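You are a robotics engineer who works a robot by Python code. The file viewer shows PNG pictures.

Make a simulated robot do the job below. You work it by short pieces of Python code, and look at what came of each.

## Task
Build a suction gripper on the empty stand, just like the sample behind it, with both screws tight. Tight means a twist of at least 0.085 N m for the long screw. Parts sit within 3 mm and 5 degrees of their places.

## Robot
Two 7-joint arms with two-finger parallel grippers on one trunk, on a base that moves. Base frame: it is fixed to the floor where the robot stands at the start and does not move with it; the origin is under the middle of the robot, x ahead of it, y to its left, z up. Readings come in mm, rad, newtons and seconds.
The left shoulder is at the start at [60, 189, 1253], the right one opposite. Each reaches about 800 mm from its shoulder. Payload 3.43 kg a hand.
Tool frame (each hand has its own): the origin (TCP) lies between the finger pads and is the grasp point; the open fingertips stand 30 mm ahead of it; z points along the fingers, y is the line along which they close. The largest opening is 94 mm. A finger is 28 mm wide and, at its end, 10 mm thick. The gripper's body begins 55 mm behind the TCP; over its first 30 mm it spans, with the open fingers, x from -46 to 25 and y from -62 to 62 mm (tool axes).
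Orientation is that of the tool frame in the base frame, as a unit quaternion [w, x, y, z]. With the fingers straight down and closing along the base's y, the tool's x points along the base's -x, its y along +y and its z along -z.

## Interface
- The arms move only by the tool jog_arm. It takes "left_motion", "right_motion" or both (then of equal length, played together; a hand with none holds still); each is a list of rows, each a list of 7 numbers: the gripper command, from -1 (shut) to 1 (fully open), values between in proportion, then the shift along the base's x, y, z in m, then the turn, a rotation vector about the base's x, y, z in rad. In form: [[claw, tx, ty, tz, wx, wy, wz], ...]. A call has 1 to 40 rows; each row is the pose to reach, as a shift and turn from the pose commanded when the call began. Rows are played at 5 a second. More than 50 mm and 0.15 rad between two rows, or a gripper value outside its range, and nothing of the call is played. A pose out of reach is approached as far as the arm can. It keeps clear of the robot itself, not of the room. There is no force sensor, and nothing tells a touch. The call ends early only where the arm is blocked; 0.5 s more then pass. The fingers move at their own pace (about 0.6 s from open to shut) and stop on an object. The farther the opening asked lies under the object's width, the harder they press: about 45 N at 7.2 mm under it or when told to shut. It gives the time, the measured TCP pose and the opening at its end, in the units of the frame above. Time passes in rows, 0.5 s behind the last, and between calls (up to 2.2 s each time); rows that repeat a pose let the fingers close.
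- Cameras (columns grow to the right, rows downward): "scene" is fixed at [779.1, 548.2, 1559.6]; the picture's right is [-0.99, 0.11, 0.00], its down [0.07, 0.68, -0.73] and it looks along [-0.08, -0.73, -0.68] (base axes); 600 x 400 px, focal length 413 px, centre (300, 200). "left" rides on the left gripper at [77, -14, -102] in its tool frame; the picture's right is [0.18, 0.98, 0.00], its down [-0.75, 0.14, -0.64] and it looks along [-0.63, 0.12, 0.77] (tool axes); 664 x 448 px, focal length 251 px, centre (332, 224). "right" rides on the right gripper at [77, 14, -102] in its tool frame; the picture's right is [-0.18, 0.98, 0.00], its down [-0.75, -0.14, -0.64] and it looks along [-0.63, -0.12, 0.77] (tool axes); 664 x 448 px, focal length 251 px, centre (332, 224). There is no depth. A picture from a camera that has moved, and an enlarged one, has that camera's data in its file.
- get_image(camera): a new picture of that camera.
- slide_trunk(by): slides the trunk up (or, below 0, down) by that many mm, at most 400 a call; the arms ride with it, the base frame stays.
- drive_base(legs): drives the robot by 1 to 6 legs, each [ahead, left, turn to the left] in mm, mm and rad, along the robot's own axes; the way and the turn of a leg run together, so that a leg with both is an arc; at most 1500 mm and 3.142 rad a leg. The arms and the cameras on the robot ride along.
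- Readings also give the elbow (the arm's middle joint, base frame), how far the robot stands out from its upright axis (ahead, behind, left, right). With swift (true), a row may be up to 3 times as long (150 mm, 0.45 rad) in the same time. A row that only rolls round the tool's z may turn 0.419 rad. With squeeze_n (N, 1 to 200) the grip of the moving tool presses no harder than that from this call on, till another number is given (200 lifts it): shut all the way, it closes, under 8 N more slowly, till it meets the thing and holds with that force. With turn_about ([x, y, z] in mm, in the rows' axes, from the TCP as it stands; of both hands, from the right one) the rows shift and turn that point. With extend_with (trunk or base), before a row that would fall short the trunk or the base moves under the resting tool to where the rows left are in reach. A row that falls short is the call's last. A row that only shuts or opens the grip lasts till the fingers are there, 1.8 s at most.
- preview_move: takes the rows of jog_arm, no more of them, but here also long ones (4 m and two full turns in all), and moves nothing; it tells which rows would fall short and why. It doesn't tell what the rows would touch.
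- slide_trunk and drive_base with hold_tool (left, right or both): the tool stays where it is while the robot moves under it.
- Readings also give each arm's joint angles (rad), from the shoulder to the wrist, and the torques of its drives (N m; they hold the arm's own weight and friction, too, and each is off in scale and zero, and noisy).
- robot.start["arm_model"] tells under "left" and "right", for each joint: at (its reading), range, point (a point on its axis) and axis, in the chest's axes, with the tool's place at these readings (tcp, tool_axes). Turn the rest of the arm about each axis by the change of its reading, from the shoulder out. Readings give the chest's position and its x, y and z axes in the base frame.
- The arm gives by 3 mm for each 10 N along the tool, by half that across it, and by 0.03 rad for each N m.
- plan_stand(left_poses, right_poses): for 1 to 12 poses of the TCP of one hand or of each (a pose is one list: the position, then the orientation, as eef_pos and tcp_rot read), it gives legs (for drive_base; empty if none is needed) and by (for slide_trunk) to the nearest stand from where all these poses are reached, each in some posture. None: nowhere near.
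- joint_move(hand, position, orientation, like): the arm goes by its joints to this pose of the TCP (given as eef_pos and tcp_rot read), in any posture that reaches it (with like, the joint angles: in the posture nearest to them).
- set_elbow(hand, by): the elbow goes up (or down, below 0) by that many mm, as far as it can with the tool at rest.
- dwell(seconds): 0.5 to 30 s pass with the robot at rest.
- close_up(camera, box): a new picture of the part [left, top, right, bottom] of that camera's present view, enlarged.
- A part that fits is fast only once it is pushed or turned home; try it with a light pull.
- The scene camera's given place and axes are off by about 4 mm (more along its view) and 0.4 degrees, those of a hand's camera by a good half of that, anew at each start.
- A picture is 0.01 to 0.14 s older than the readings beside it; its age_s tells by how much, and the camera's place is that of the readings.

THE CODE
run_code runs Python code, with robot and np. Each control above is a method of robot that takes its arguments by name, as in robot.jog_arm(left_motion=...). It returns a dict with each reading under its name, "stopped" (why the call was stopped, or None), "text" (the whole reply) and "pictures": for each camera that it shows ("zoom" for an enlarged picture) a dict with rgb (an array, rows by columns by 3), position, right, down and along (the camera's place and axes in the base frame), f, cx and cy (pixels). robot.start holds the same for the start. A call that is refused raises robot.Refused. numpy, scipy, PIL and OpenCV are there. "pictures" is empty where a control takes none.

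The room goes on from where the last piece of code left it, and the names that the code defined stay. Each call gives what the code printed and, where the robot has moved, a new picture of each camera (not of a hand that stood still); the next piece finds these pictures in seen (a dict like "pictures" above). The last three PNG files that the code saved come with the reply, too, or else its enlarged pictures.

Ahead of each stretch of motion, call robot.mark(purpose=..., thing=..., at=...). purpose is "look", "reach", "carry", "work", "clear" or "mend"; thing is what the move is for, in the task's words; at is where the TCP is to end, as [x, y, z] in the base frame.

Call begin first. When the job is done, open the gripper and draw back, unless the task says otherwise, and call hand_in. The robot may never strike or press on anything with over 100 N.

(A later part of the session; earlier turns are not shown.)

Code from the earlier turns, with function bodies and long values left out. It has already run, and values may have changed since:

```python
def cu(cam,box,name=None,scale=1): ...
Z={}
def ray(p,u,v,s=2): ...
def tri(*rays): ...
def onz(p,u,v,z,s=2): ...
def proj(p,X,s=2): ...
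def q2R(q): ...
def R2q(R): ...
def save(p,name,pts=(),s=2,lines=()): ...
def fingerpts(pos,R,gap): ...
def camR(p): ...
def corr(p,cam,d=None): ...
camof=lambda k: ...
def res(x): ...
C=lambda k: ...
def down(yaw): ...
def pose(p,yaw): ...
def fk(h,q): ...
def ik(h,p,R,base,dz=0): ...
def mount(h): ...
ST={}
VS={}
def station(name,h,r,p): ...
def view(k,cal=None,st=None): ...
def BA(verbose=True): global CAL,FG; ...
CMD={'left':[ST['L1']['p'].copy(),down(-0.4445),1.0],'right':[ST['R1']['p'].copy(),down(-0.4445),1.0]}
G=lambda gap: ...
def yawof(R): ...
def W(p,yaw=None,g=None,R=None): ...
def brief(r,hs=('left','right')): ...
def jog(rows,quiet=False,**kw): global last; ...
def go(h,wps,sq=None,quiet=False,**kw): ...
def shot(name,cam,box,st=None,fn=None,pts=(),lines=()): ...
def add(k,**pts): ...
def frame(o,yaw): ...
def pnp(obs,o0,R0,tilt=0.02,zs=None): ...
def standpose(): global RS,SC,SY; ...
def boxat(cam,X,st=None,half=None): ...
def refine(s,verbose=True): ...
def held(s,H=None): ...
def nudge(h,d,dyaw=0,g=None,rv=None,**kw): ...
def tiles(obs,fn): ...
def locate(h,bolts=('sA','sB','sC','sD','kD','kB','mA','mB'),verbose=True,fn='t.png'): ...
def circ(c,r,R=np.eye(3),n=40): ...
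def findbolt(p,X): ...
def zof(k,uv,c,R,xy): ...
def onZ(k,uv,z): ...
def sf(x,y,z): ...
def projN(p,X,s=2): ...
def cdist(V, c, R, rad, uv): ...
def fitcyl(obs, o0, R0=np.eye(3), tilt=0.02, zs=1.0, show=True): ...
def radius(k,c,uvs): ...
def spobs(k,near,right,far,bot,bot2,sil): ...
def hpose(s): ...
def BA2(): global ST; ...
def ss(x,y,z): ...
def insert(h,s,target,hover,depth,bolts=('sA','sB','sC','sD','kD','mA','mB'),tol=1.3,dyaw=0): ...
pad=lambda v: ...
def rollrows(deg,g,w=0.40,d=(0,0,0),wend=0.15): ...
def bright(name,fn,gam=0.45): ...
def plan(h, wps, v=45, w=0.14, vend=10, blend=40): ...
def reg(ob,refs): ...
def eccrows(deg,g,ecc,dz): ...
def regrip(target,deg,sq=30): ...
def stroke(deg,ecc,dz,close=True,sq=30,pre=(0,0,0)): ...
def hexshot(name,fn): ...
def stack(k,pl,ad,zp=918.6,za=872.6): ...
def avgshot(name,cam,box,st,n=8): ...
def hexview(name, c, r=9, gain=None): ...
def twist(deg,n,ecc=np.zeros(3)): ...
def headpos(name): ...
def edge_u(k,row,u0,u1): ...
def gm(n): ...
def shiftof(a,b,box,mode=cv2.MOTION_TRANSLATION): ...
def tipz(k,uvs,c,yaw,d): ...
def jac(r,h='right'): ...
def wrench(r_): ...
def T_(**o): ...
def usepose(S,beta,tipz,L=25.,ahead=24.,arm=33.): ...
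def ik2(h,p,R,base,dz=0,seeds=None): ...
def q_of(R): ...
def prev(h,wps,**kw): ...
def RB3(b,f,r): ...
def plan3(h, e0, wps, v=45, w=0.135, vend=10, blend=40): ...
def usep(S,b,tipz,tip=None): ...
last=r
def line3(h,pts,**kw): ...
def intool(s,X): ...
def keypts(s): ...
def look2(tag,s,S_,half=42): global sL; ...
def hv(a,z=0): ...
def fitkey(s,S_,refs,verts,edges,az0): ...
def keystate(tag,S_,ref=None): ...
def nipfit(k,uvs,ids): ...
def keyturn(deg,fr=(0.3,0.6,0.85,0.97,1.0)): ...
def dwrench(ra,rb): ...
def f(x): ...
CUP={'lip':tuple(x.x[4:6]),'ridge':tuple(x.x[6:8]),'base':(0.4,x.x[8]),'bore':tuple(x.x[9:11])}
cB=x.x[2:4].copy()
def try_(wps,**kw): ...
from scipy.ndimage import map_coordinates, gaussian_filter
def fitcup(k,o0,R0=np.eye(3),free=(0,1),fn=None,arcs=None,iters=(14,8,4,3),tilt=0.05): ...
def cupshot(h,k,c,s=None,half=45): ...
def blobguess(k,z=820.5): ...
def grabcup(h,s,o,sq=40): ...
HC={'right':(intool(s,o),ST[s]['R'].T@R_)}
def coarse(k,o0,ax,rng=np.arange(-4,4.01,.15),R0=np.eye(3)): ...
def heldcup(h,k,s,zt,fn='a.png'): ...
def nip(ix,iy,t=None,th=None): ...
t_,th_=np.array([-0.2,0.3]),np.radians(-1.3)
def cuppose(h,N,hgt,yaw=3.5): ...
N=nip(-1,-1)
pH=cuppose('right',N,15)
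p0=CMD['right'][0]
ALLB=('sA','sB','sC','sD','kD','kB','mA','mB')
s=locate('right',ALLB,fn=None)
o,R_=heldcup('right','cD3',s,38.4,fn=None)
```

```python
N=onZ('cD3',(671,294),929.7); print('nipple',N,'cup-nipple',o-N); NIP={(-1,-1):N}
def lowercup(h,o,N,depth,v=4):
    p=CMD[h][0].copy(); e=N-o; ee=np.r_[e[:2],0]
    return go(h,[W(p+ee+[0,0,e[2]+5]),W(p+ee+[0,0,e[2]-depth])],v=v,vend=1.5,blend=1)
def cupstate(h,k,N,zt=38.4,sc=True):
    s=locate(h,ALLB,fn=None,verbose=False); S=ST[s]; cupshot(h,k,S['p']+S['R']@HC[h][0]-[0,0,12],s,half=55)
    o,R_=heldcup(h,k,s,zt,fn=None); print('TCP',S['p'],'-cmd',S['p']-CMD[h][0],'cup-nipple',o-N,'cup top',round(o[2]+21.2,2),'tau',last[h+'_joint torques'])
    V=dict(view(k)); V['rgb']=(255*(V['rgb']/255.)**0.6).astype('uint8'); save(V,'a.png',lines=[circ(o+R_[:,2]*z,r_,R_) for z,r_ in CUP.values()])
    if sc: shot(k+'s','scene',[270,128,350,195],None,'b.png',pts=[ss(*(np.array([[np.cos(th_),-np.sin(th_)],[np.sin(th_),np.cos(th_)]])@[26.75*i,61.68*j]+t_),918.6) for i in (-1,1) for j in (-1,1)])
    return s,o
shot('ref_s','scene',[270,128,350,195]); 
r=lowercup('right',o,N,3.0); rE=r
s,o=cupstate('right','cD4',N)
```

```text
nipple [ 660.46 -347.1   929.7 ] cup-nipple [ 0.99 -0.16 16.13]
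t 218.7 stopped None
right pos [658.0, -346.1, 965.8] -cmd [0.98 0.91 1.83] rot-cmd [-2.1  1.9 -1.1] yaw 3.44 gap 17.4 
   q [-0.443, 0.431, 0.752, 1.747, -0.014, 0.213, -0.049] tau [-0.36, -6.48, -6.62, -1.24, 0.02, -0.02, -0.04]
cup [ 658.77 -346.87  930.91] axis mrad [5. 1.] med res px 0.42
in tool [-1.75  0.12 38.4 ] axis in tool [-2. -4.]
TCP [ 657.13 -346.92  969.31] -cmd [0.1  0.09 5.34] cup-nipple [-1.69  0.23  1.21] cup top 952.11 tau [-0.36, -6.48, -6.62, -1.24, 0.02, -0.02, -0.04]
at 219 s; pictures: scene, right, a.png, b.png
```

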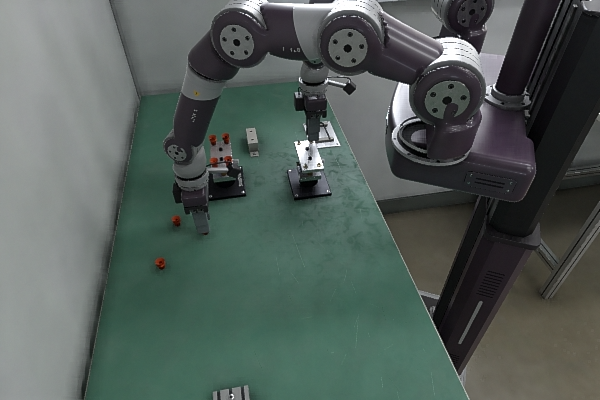

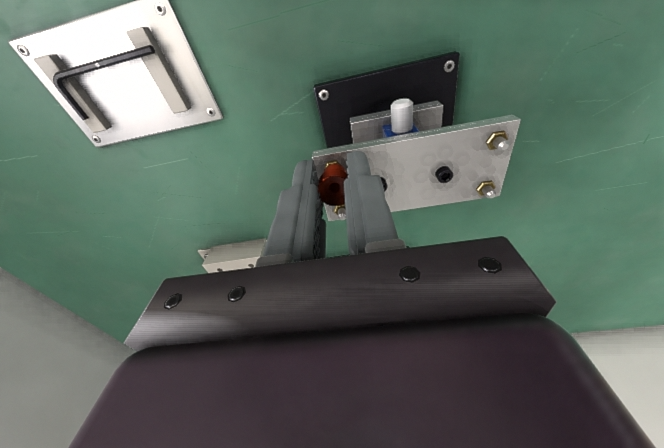

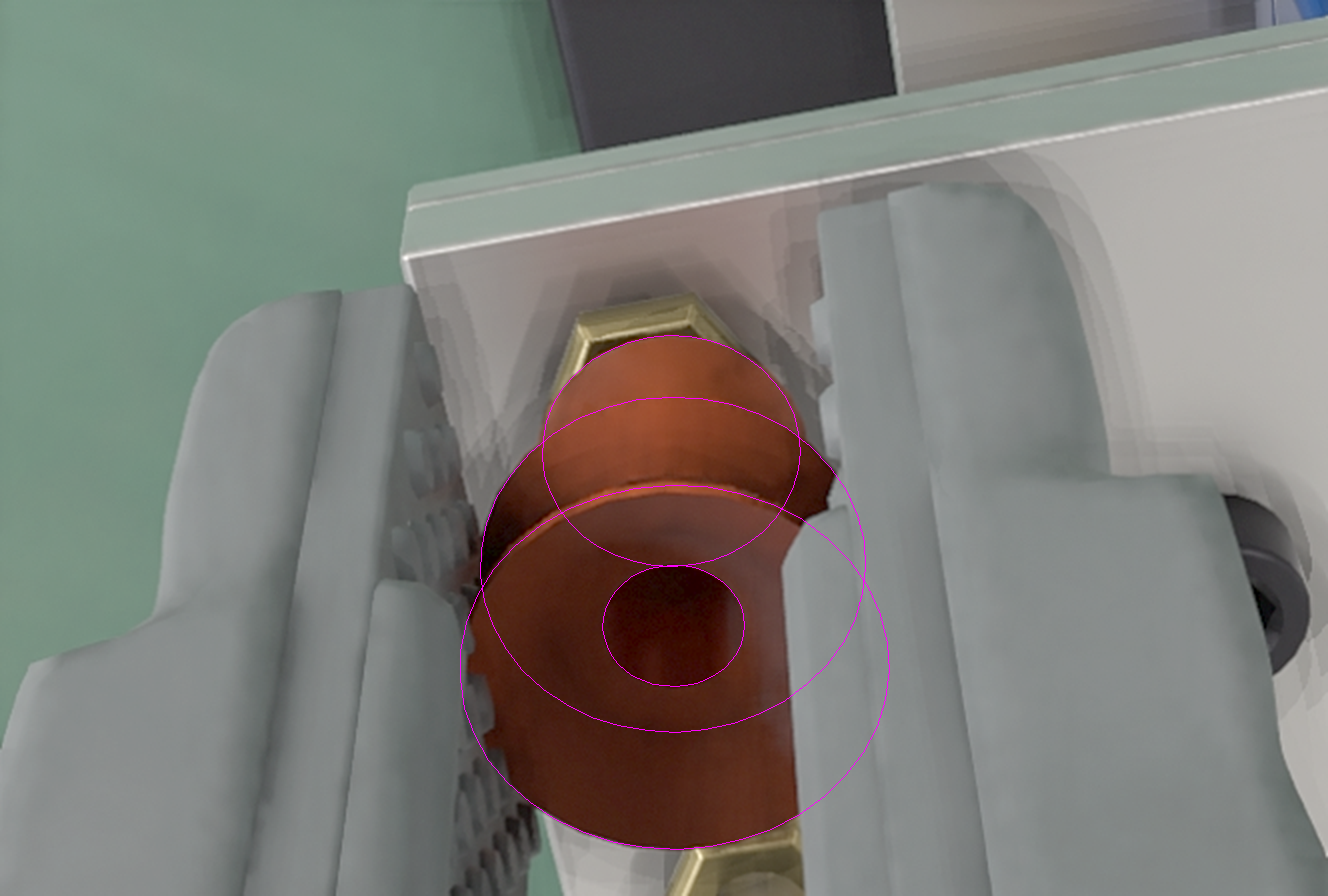

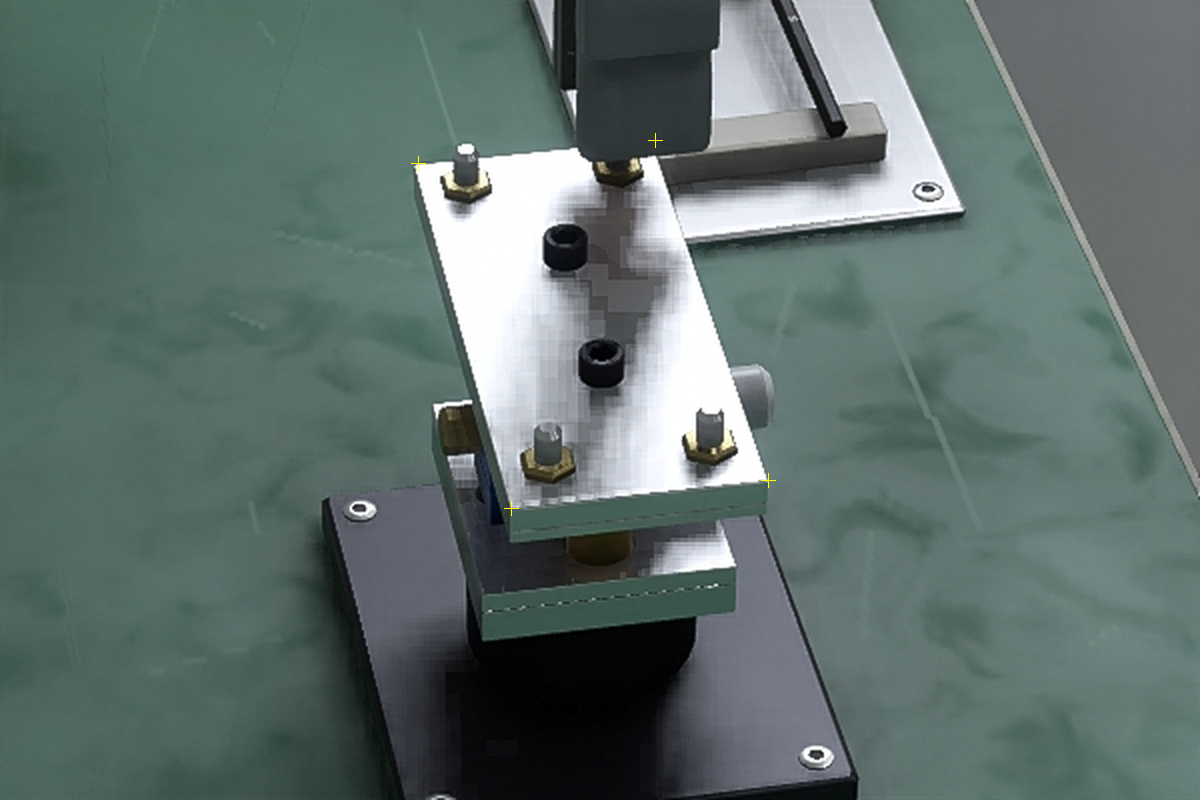

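```python
print([(b,uv) for k,b,uv in ST[s]['obs']]); refine(s,True); tiles(ST[s]['obs'],'t.png')
ALLB=('sA','sB','sC','sD','kA','kD','kB')
s,o=cupstate('right','cD4',N,sc=False); refine(s,True)
print(onZ('cD4',(404,258),918.6),onZ('cD3',(437,90),918.6))
```

```text
[('sA', array([664.96, 450.59])), ('sB', array([668.35, 451.55])), ('kD', array([670.21, 452.33])), ('kB', array([703.49,  99.54]))]
R111 TCP [ 657.13 -346.92  969.31] (vs readings [-1.07 -1.05  3.04] [-1.6  1.  -3.5] ) yaw 3.24 tilt [-2.5 -4.4] -cmd [0.1  0.09 5.34] {'sA': [1.09, 0.09], 'sB': [-0.45, 0.07], 'kD': [2.97, 0.18], 'kB': [-0.46, -0.99]}
cup [ 659.53 -346.19  927.98] axis mrad [ 5. -3.] med res px 0.4
in tool [-1.75  0.16 38.4 ] axis in tool [-3. -6.]
TCP [ 657.86 -346.36  966.38] -cmd [0.84 0.64 2.41] cup-nipple [-0.93  0.9  -1.72] cup top 949.18 tau [-0.36, -6.48, -6.62, -1.24, 0.02, -0.02, -0.04]
R112 TCP [ 657.86 -346.36  966.38] (vs readings [-0.34 -0.5   0.1 ] [0.3 0.3 0.2] ) yaw 3.45 tilt [-1.8 -2.5] -cmd [0.84 0.64 2.41] {'sA': [0.05, 0.0], 'sB': [-0.01, 0.11], 'kA': [0.04, 0.09], 'kD': [0.06, -0.12], 'kB': [-0.17, -0.11]}
[ 651.66 -359.41  918.6 ] [ 651.76 -359.37  918.6 ]
at 219 s; pictures: t.png, a.png
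```

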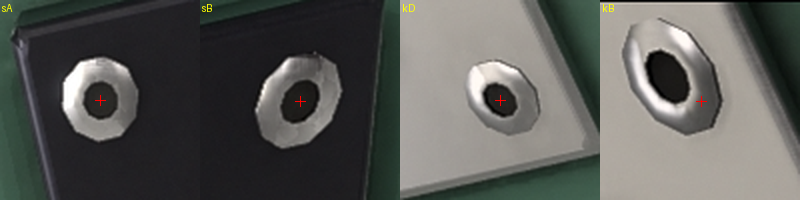

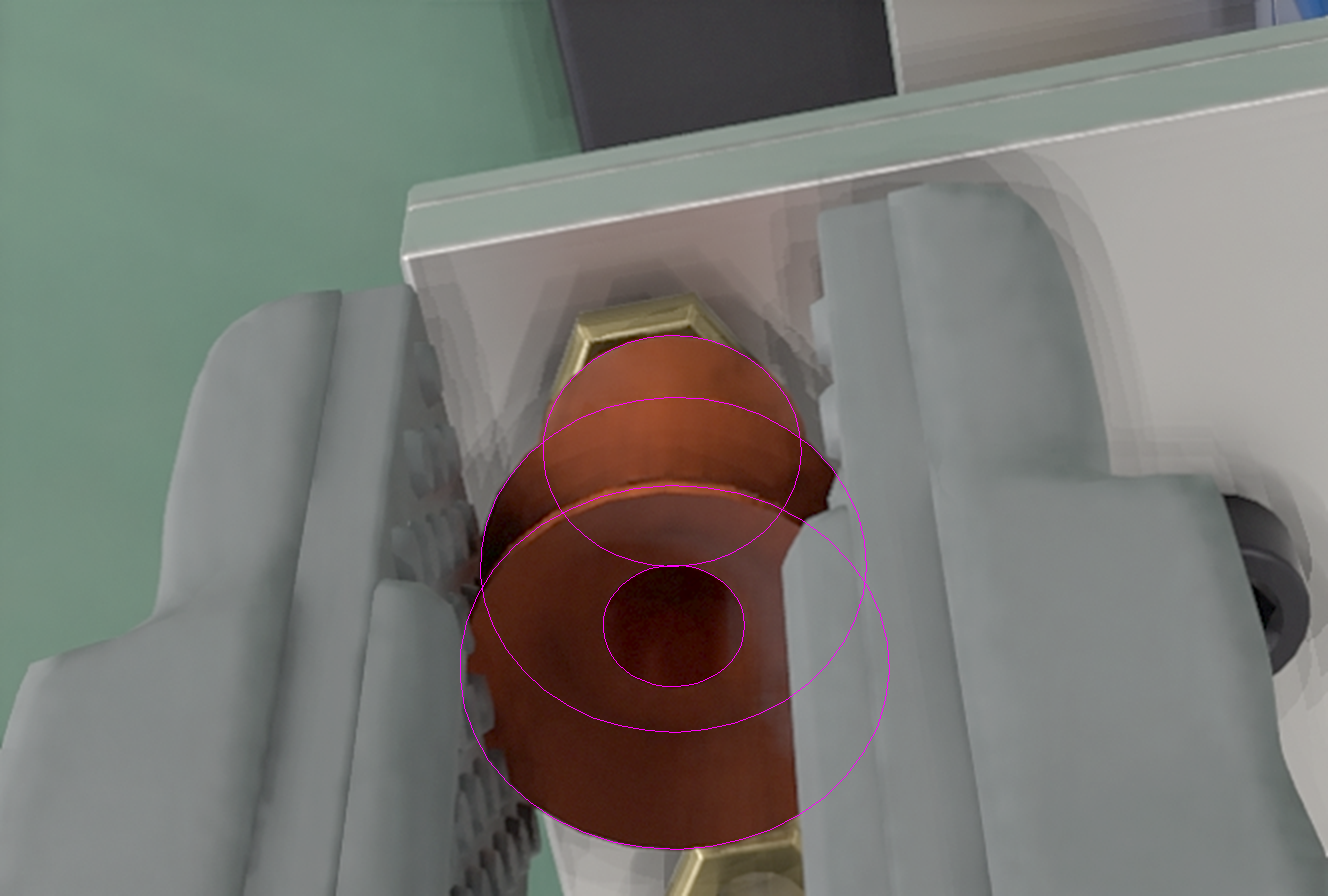

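```python
robot.mark(purpose='work',thing='first suction cup',at=[658.8,-347.3,960.5])
p=CMD['right'][0].copy(); e=np.r_[(N-o)[:2],0]
r=go('right',[W(p+e),W(p+e+[0,0,-2])],v=1.2,vend=0.8,blend=0.3)
s,o=cupstate('right','cD5',N); refine(s,True)
print('scene shift of the plate, px',shiftof('ref_s','cD5s',(230,200,400,280)),shiftof('ref_s','cD5s',(205,60,265,110)),'stand',shiftof('ref_s','cD5s',(150,235,215,280)))
```

```text
t 219.7 stopped None
right pos [658.7, -347.1, 962.8] -cmd [0.74 0.81 0.83] rot-cmd [-2.2  5.9 -1.1] yaw 3.44 gap 17.4 
   q [-0.44, 0.443, 0.752, 1.738, -0.007, 0.211, -0.059] tau [0.04, -7.96, -7.91, -1.54, 0.01, -0.12, -0.02]
cup [ 660.04 -347.47  924.78] axis mrad [ 5. -5.] med res px 0.49
in tool [-1.79  0.17 38.4 ] axis in tool [ 0. -5.]
TCP [ 658.47 -347.72  963.19] -cmd [0.51 0.19 1.22] cup-nipple [-0.42 -0.37 -4.92] cup top 945.98 tau [0.04, -7.96, -7.91, -1.54, 0.01, -0.12, -0.02]
R113 TCP [ 658.47 -347.72  963.19] (vs readings [-0.07 -0.4  -0.16] [0.8 0.4 0.4] ) yaw 3.46 tilt [-5.4 -0.6] -cmd [0.51 0.19 1.22] {'sA': [0.1, 0.05], 'sB': [-0.05, 0.18], 'kA': [0.1, 0.15], 'kD': [0.14, -0.09], 'kB': [-4.48, -3.32]}
scene shift of the plate, px (array([-0.26,  0.03], dtype=float32), 0.9833) (array([ 0.56, -0.42], dtype=float32), 0.9923) stand (array([0.01, 0.01], dtype=float32), 0.9998)
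at 220 s; pictures: scene, right, a.png, b.png
```

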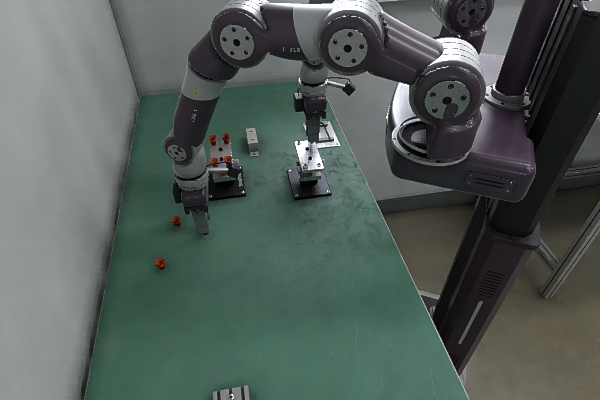

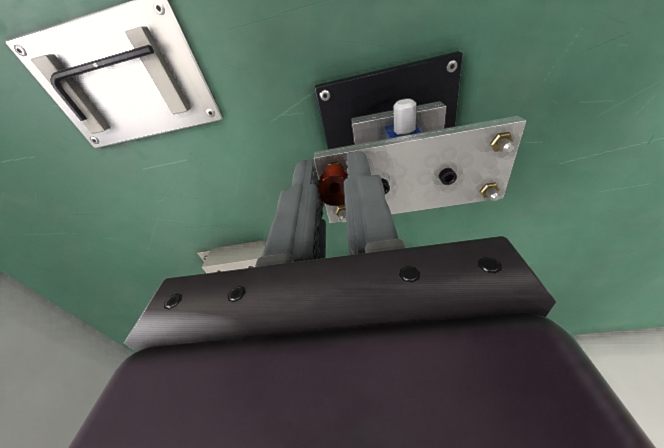

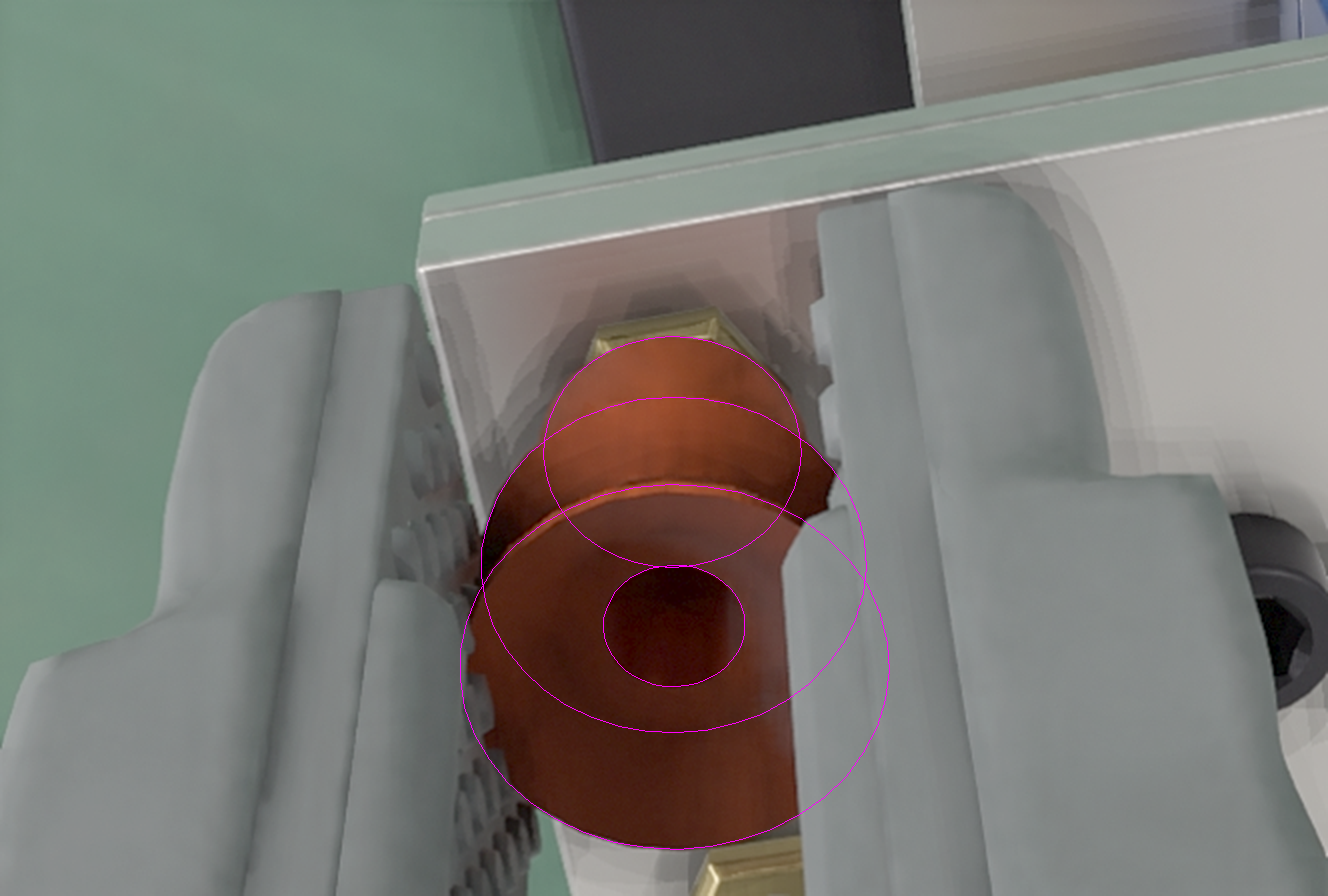

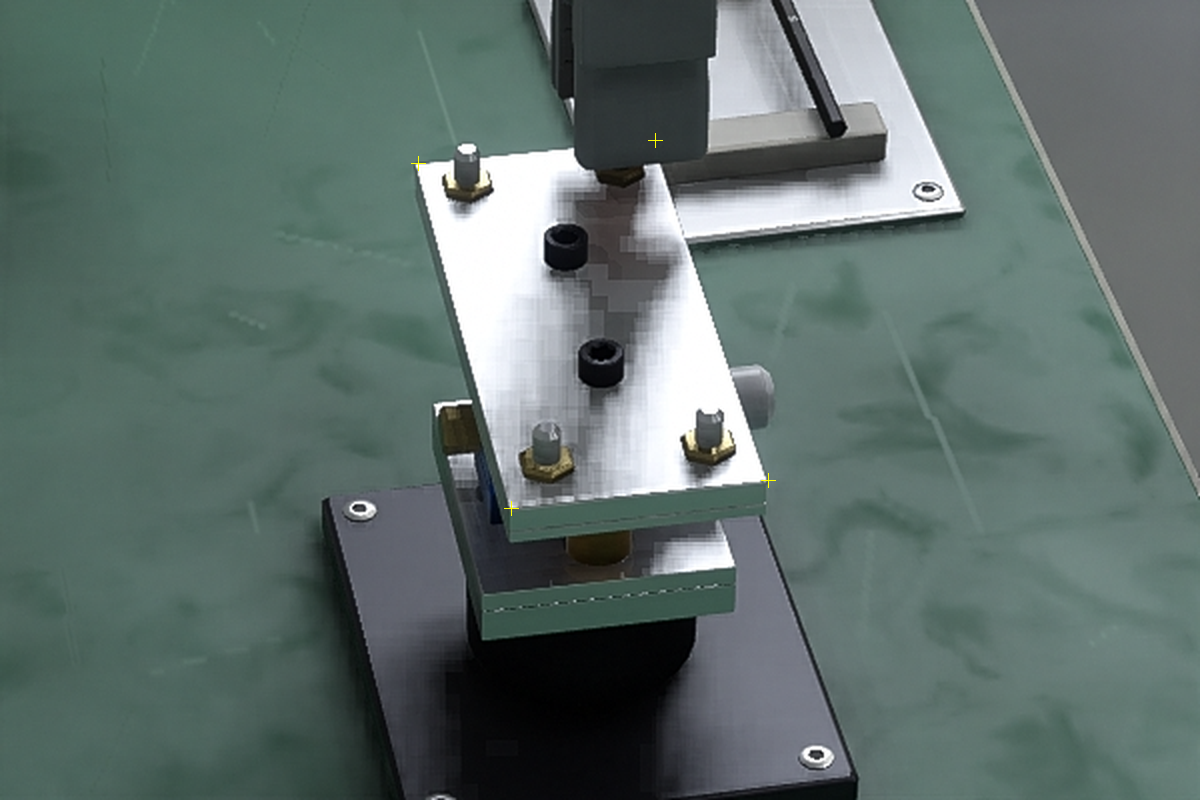

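```python
ALLB=('sA','sB','sC','sD','kA','kD')
r=nudge('right',np.array([0.1,0.2,-4.8]),v=1.4,vend=0.8)
s,o=cupstate('right','cD6',N); refine(s,True)
def plateshift(k,ref='ref_s'): print('scene shift of the plate, px (2.9 px/mm): near end',shiftof(ref,k,(230,200,400,280))[0],'far left',shiftof(ref,k,(205,60,265,110))[0],'adapter',shiftof(ref,k,(230,275,380,325))[0])
plateshift('cD6s')
```

```text
t 220.9 stopped None
right pos [659.6, -346.8, 960.5] -cmd [1.54 0.91 3.33] rot-cmd [-2.1  3.9 -1.1] yaw 3.44 gap 17.4 
   q [-0.44, 0.452, 0.756, 1.731, -0.016, 0.202, -0.051] tau [0.13, -5.94, -6.79, -1.45, 0.09, -0.32, -0.04]
cup [ 659.97 -347.45  921.68] axis mrad [-0.  1.] med res px 0.5
in tool [-1.81  0.09 38.4 ] axis in tool [ 3. -2.]
TCP [ 658.26 -347.52  960.09] -cmd [0.21 0.19 2.92] cup-nipple [-0.49 -0.36 -8.02] cup top 942.88 tau [0.13, -5.94, -6.79, -1.45, 0.09, -0.32, -0.04]
R114 TCP [ 658.26 -347.52  960.09] (vs readings [-1.13 -0.62 -0.57] [-0.4  0.3 -0.5] ) yaw 3.45 tilt [-2.5 -3.2] -cmd [0.21 0.19 2.92] {'sA': [0.03, -0.03], 'sB': [-0.04, 0.06], 'kA': [-0.03, 0.04], 'kD': [0.03, -0.14]}
scene shift of the plate, px (2.9 px/mm): near end [ 0.04 -0.55] far left [ 1.46 -0.65] adapter [ 0.14 -0.58]
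at 221 s; pictures: scene, a.png, b.png
```

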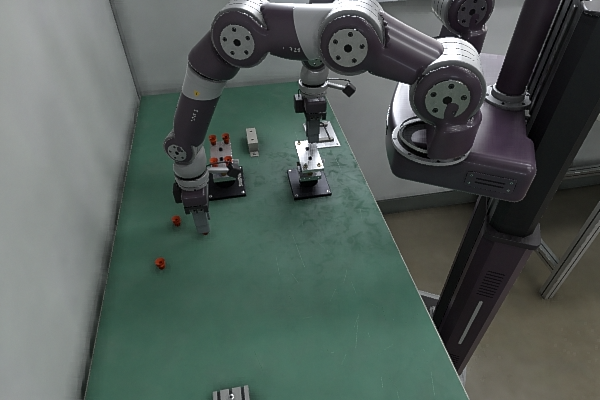

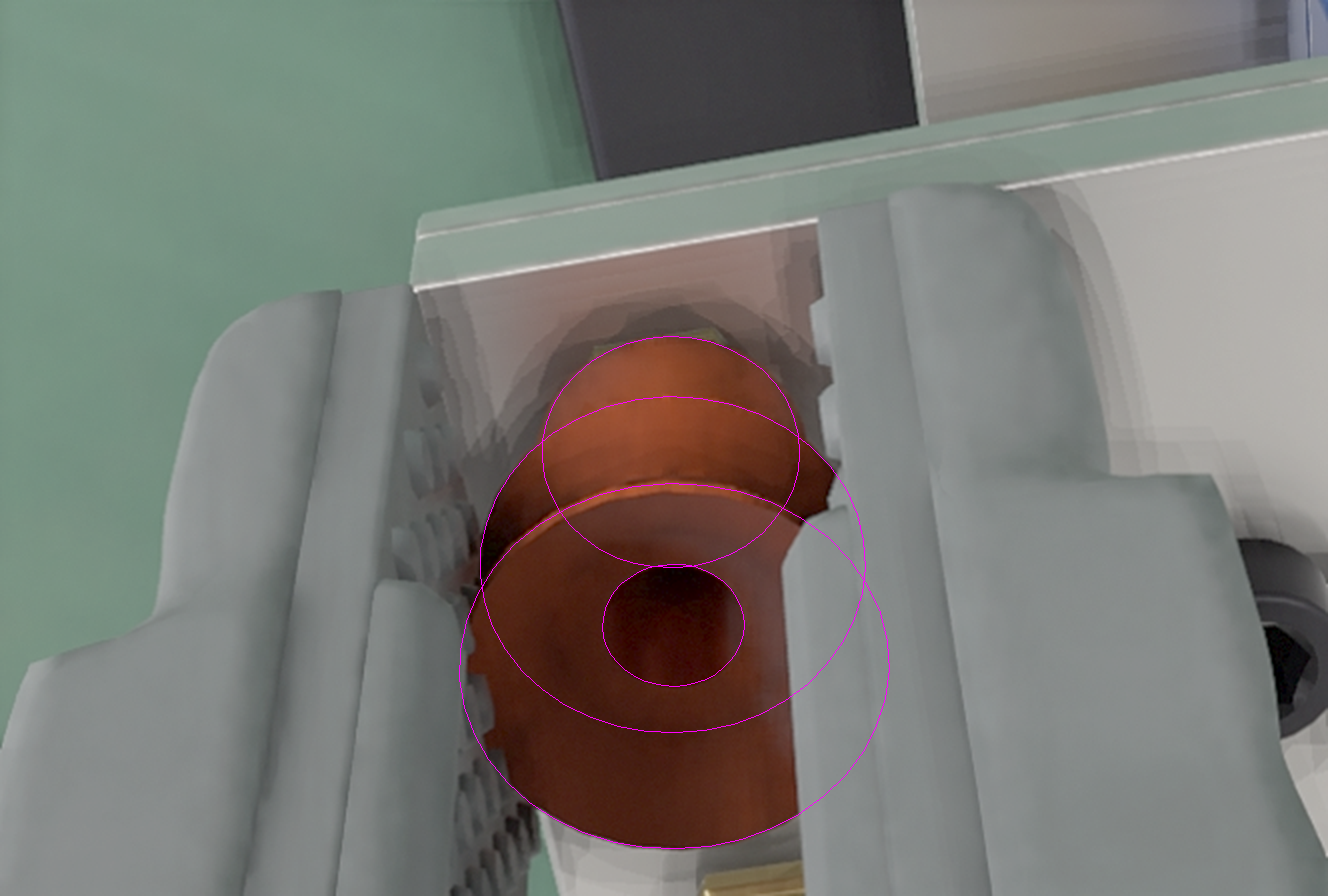

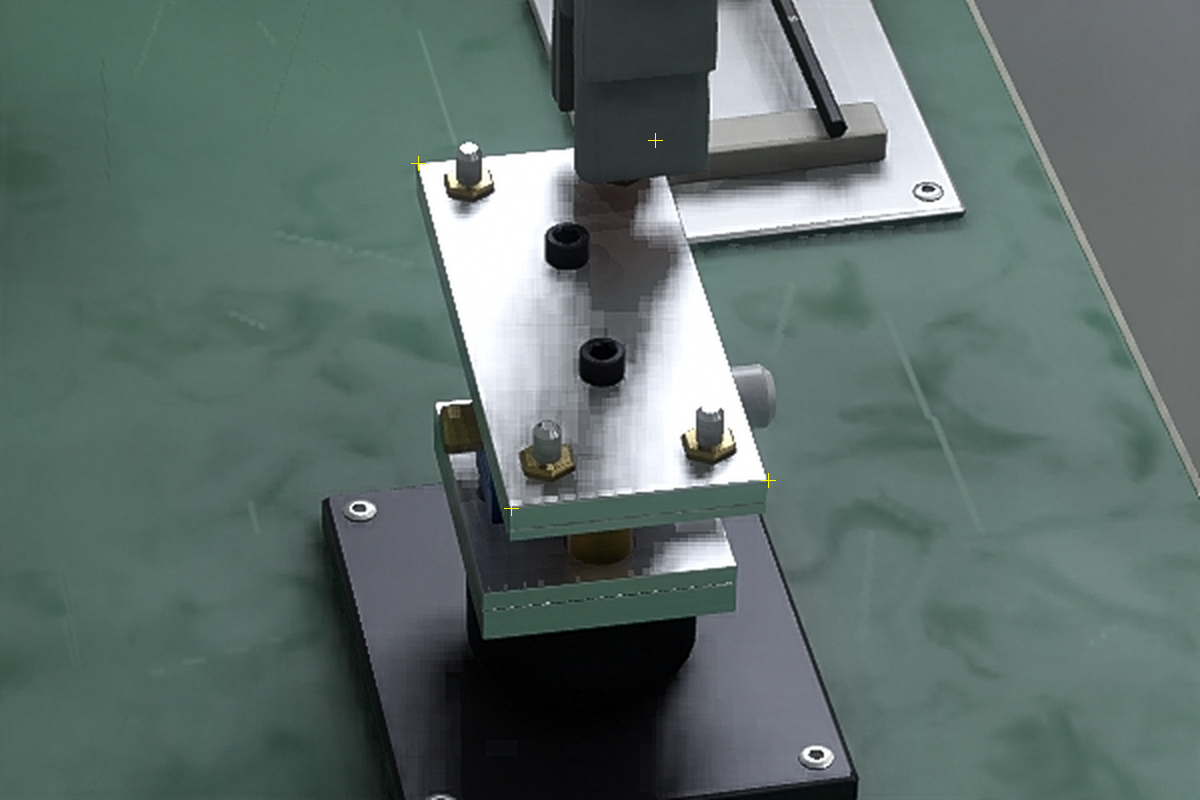

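```python
r=nudge('right',np.array([0,0,-3.5]),v=1.6,vend=1)
s,o=cupstate('right','cD7',N); plateshift('cD7s'); print('plate corner',)
import shutil; shutil.copy('a.png','a0.png')
r=nudge('right',np.array([0,0,9.0]),v=2.5,vend=1)
s,o=cupstate('right','cD8',N); plateshift('cD8s')
```

```text
t 221.9 stopped None
right pos [659.5, -347.2, 960.4] -cmd [1.44 0.51 6.73] rot-cmd [ 2.   0.1 -1.1] yaw 3.44 gap 17.4 
   q [-0.436, 0.452, 0.756, 1.731, -0.002, 0.201, -0.068] tau [-0.5, -4.65, -4.27, -0.53, 0.17, -0.35, -0.08]
cup [ 659.81 -347.74  921.62] axis mrad [-1. -3.] med res px 0.46
in tool [-1.79  0.1  38.4 ] axis in tool [ 2. -4.]
TCP [ 658.06 -347.94  960.03] -cmd [-0.   -0.23  6.36] cup-nipple [-0.65 -0.64 -8.08] cup top 942.82 tau [-0.5, -4.65, -4.27, -0.53, 0.17, -0.35, -0.08]
scene shift of the plate, px (2.9 px/mm): near end [ 0.15 -1.59] far left [ 1.43 -0.73] adapter [ 0.4  -1.06]
plate corner
t 223.5 stopped None
right pos [659.5, -347.0, 961.8] -cmd [ 1.44  0.71 -0.87] rot-cmd [-4.2  5.9 -1.1] yaw 3.44 gap 17.4 
   q [-0.442, 0.445, 0.752, 1.737, -0.026, 0.211, -0.037] tau [0.17, -8.88, -9.05, -1.48, -0.06, -0.01, 0.01]
cup [ 660.37 -347.45  923.24] axis mrad [13.  5.] med res px 0.51
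in tool [-1.63  0.08 38.4 ] axis in tool [-7. -1.]
TCP [ 658.97 -347.42  961.65] -cmd [ 0.92  0.29 -1.02] cup-nipple [-0.08 -0.36 -6.46] cup top 944.44 tau [0.17, -8.88, -9.05, -1.48, -0.06, -0.01, 0.01]
scene shift of the plate, px (2.9 px/mm): near end [ 0.41 -2.72] far left [ 0.53 -2.59] adapter [ 0.62 -2.86]
at 223 s; pictures: scene, a0.png, a.png, b.png
```

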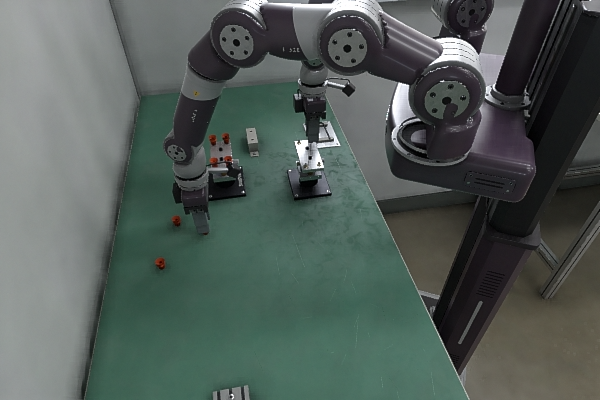

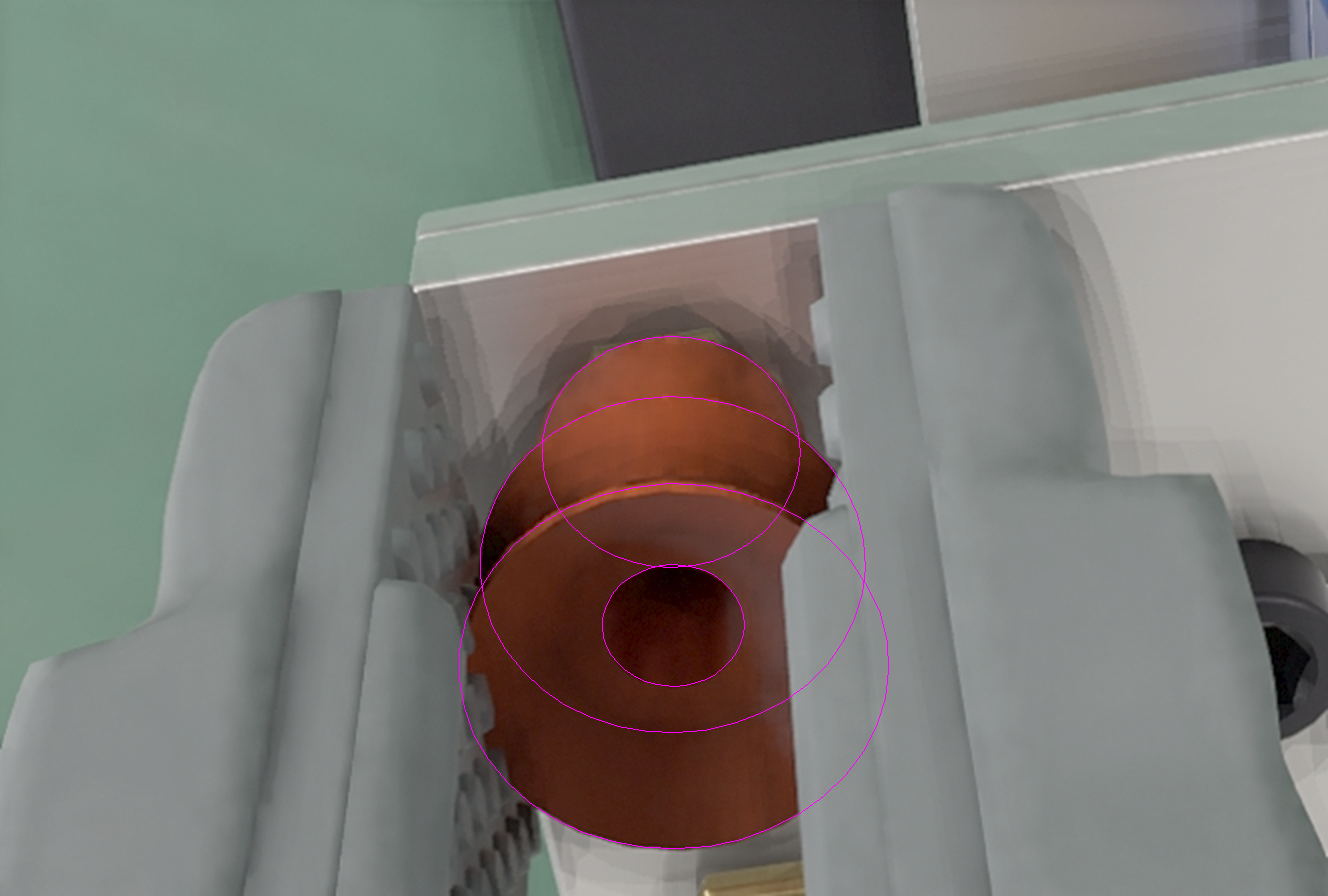

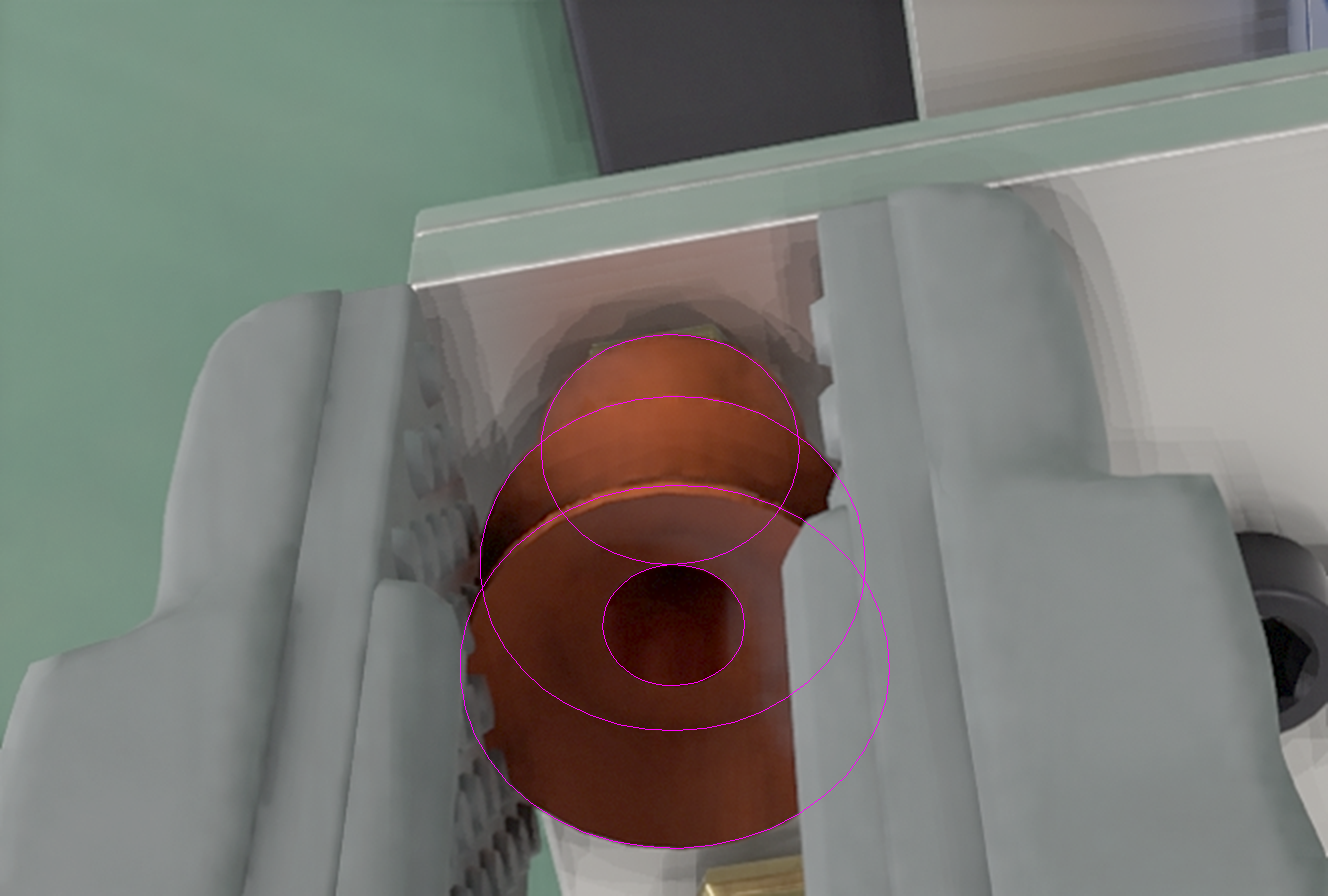

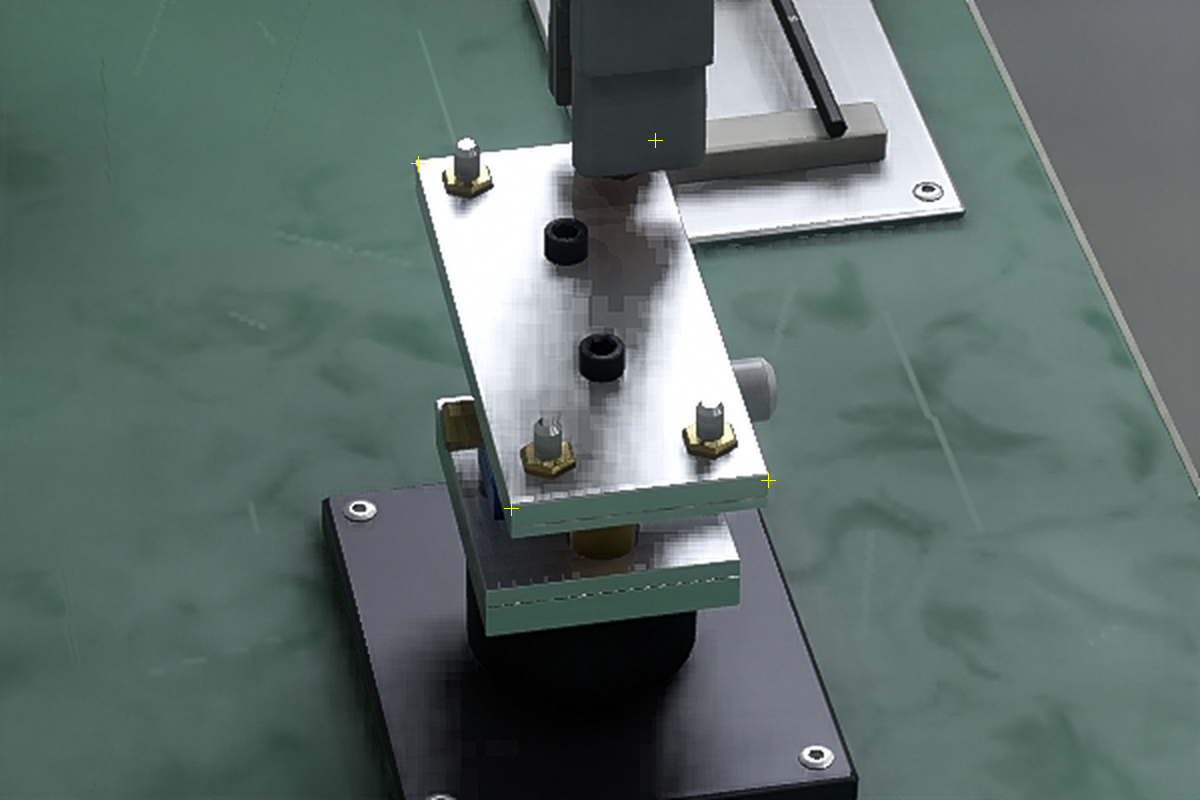

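```python
sl=cupshot('left','cB1',np.r_[cB,820.5]); ob,_=fitcup('cB1',blobguess('cB1')); print('left: cup in tool',intool(sl,ob),ST[sl]['p'])
r=nudge('right',np.array([0.6,0,-3.6]),dyaw=1.0,v=1.6,vend=0.8)
robot.mark(purpose='clear',thing='first suction cup',at=[670,-520,1010])
jog({'right':[[G(27),0,0,0.0004,0,0,0]]},quiet=True)
p0=CMD['right'][0]
rowsR=plan('right',[W(p0+[0,0,32],g=G(27)),W([670,-520,1010],20,G(27))],vend=14,blend=14)
d=np.r_[ob[:2],857.8]-ST[sl]['p']; rowsL=plan('left',[W(CMD['left'][0]+d,g=G(26))],v=6,vend=3)
robot.mark(purpose='reach',thing='second suction cup',at=[*ob[:2].round(1).tolist(),858])
r=jog({'right':rowsR,'left':rowsL})
r=jog({'left':[[-1.0,0,0,0,0,0,0]]},squeeze_n=40)
sl=cupshot('left','cB2',ob); zt=ST[sl]['p'][2]-820.5; print('zt',zt,CMD['left'][0][2]-820.5); o,R_=heldcup('left','cB2',sl,zt)
sR=locate('right',('sA','sB','sC','sD','kA','kB','kC','kD','mA'),fn='t.png'); Z['_t']=robot.get_image(camera='right')['pictures']['right']; VS['_t']=sR
u,v=proj(view('_t'),ss(0,0,915),1); print(u,v); u=min(u,583); bxR=[int(u-80),int(v-54),int(u+80),int(v+54)]; shot('pr1','right',bxR,sR,'b.png')
```

```text
cup [ 939.93 -143.19  820.5 ] axis mrad [0. 0.] med res px 0.3
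left: cup in tool [-0.21 -0.69 57.07] [ 939.81 -142.54  877.57]
t 224.5 stopped None
right pos [658.7, -347.6, 960.3] -cmd [0.04 0.11 1.23] rot-cmd [-3.8 -4.2 -4.5] yaw 4.24 gap 17.5 
   q [-0.44, 0.447, 0.759, 1.738, -0.019, 0.19, -0.061] tau [-0.03, -7.86, -7.92, -1.51, 0.08, -0.09, -0.09]
t 227.0 stopped None
right pos [670.7, -519.6, 1009.3] -cmd [ 0.7  0.4 -0.7] rot-cmd [ 1.3  4.3 -1.3] yaw 19.92 gap 27.1 
   q [0.042, 0.457, 0.613, 1.627, 0.0, 0.449, -0.833] tau [0.16, -8.65, -8.85, -2.14, -0.03, -0.12, -0.03]
left pos [940.4, -144.1, 858.5] -cmd [0.13 0.05 0.27] rot-cmd [ 0.   0.  -4.4] yaw 2.75 gap 26.3 
   q [0.136, 1.229, 0.222, 1.25, 0.0, 0.438, 0.358] tau [-0.49, -23.79, -12.19, -2.12, 0.0, -0.02, -0.02]
t 227.9 stopped None
left pos [940.2, -143.8, 858.6] -cmd [-0.07  0.35  0.37] rot-cmd [ 0.   0.  -2.4] yaw 2.86 gap 17.7 
   q [0.136, 1.23, 0.222, 1.248, 0.0, 0.443, 0.358] tau [-0.68, -22.61, -12.62, -2.52, -0.11, 0.05, 0.02]
zt 38.23192738532873 37.732664748382035
cup [ 940.34 -145.58  820.5 ] axis mrad [ 3. 71.] med res px 0.72
in tool [-0.37 -1.61 38.23] axis in tool [-6. 71.]
R119 TCP [ 670.67 -520.14 1009.6 ] (vs readings [-0.27 -0.27 -0.66] [0.  0.2 0. ] ) yaw 19.82 tilt [-4.1 -0.5] -cmd [ 0.67 -0.14 -0.4 ] {'sA': [0.02, -0.06], 'sB': [0.0, 0.13], 'sC': [0.03, -0.11], 'kC': [0.02, 0.08], 'kD': [-0.08, -0.1]}
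579.4353938767086 180.69535050278822
at 228 s; pictures: scene, right, left, a.png, t.png, b.png
```

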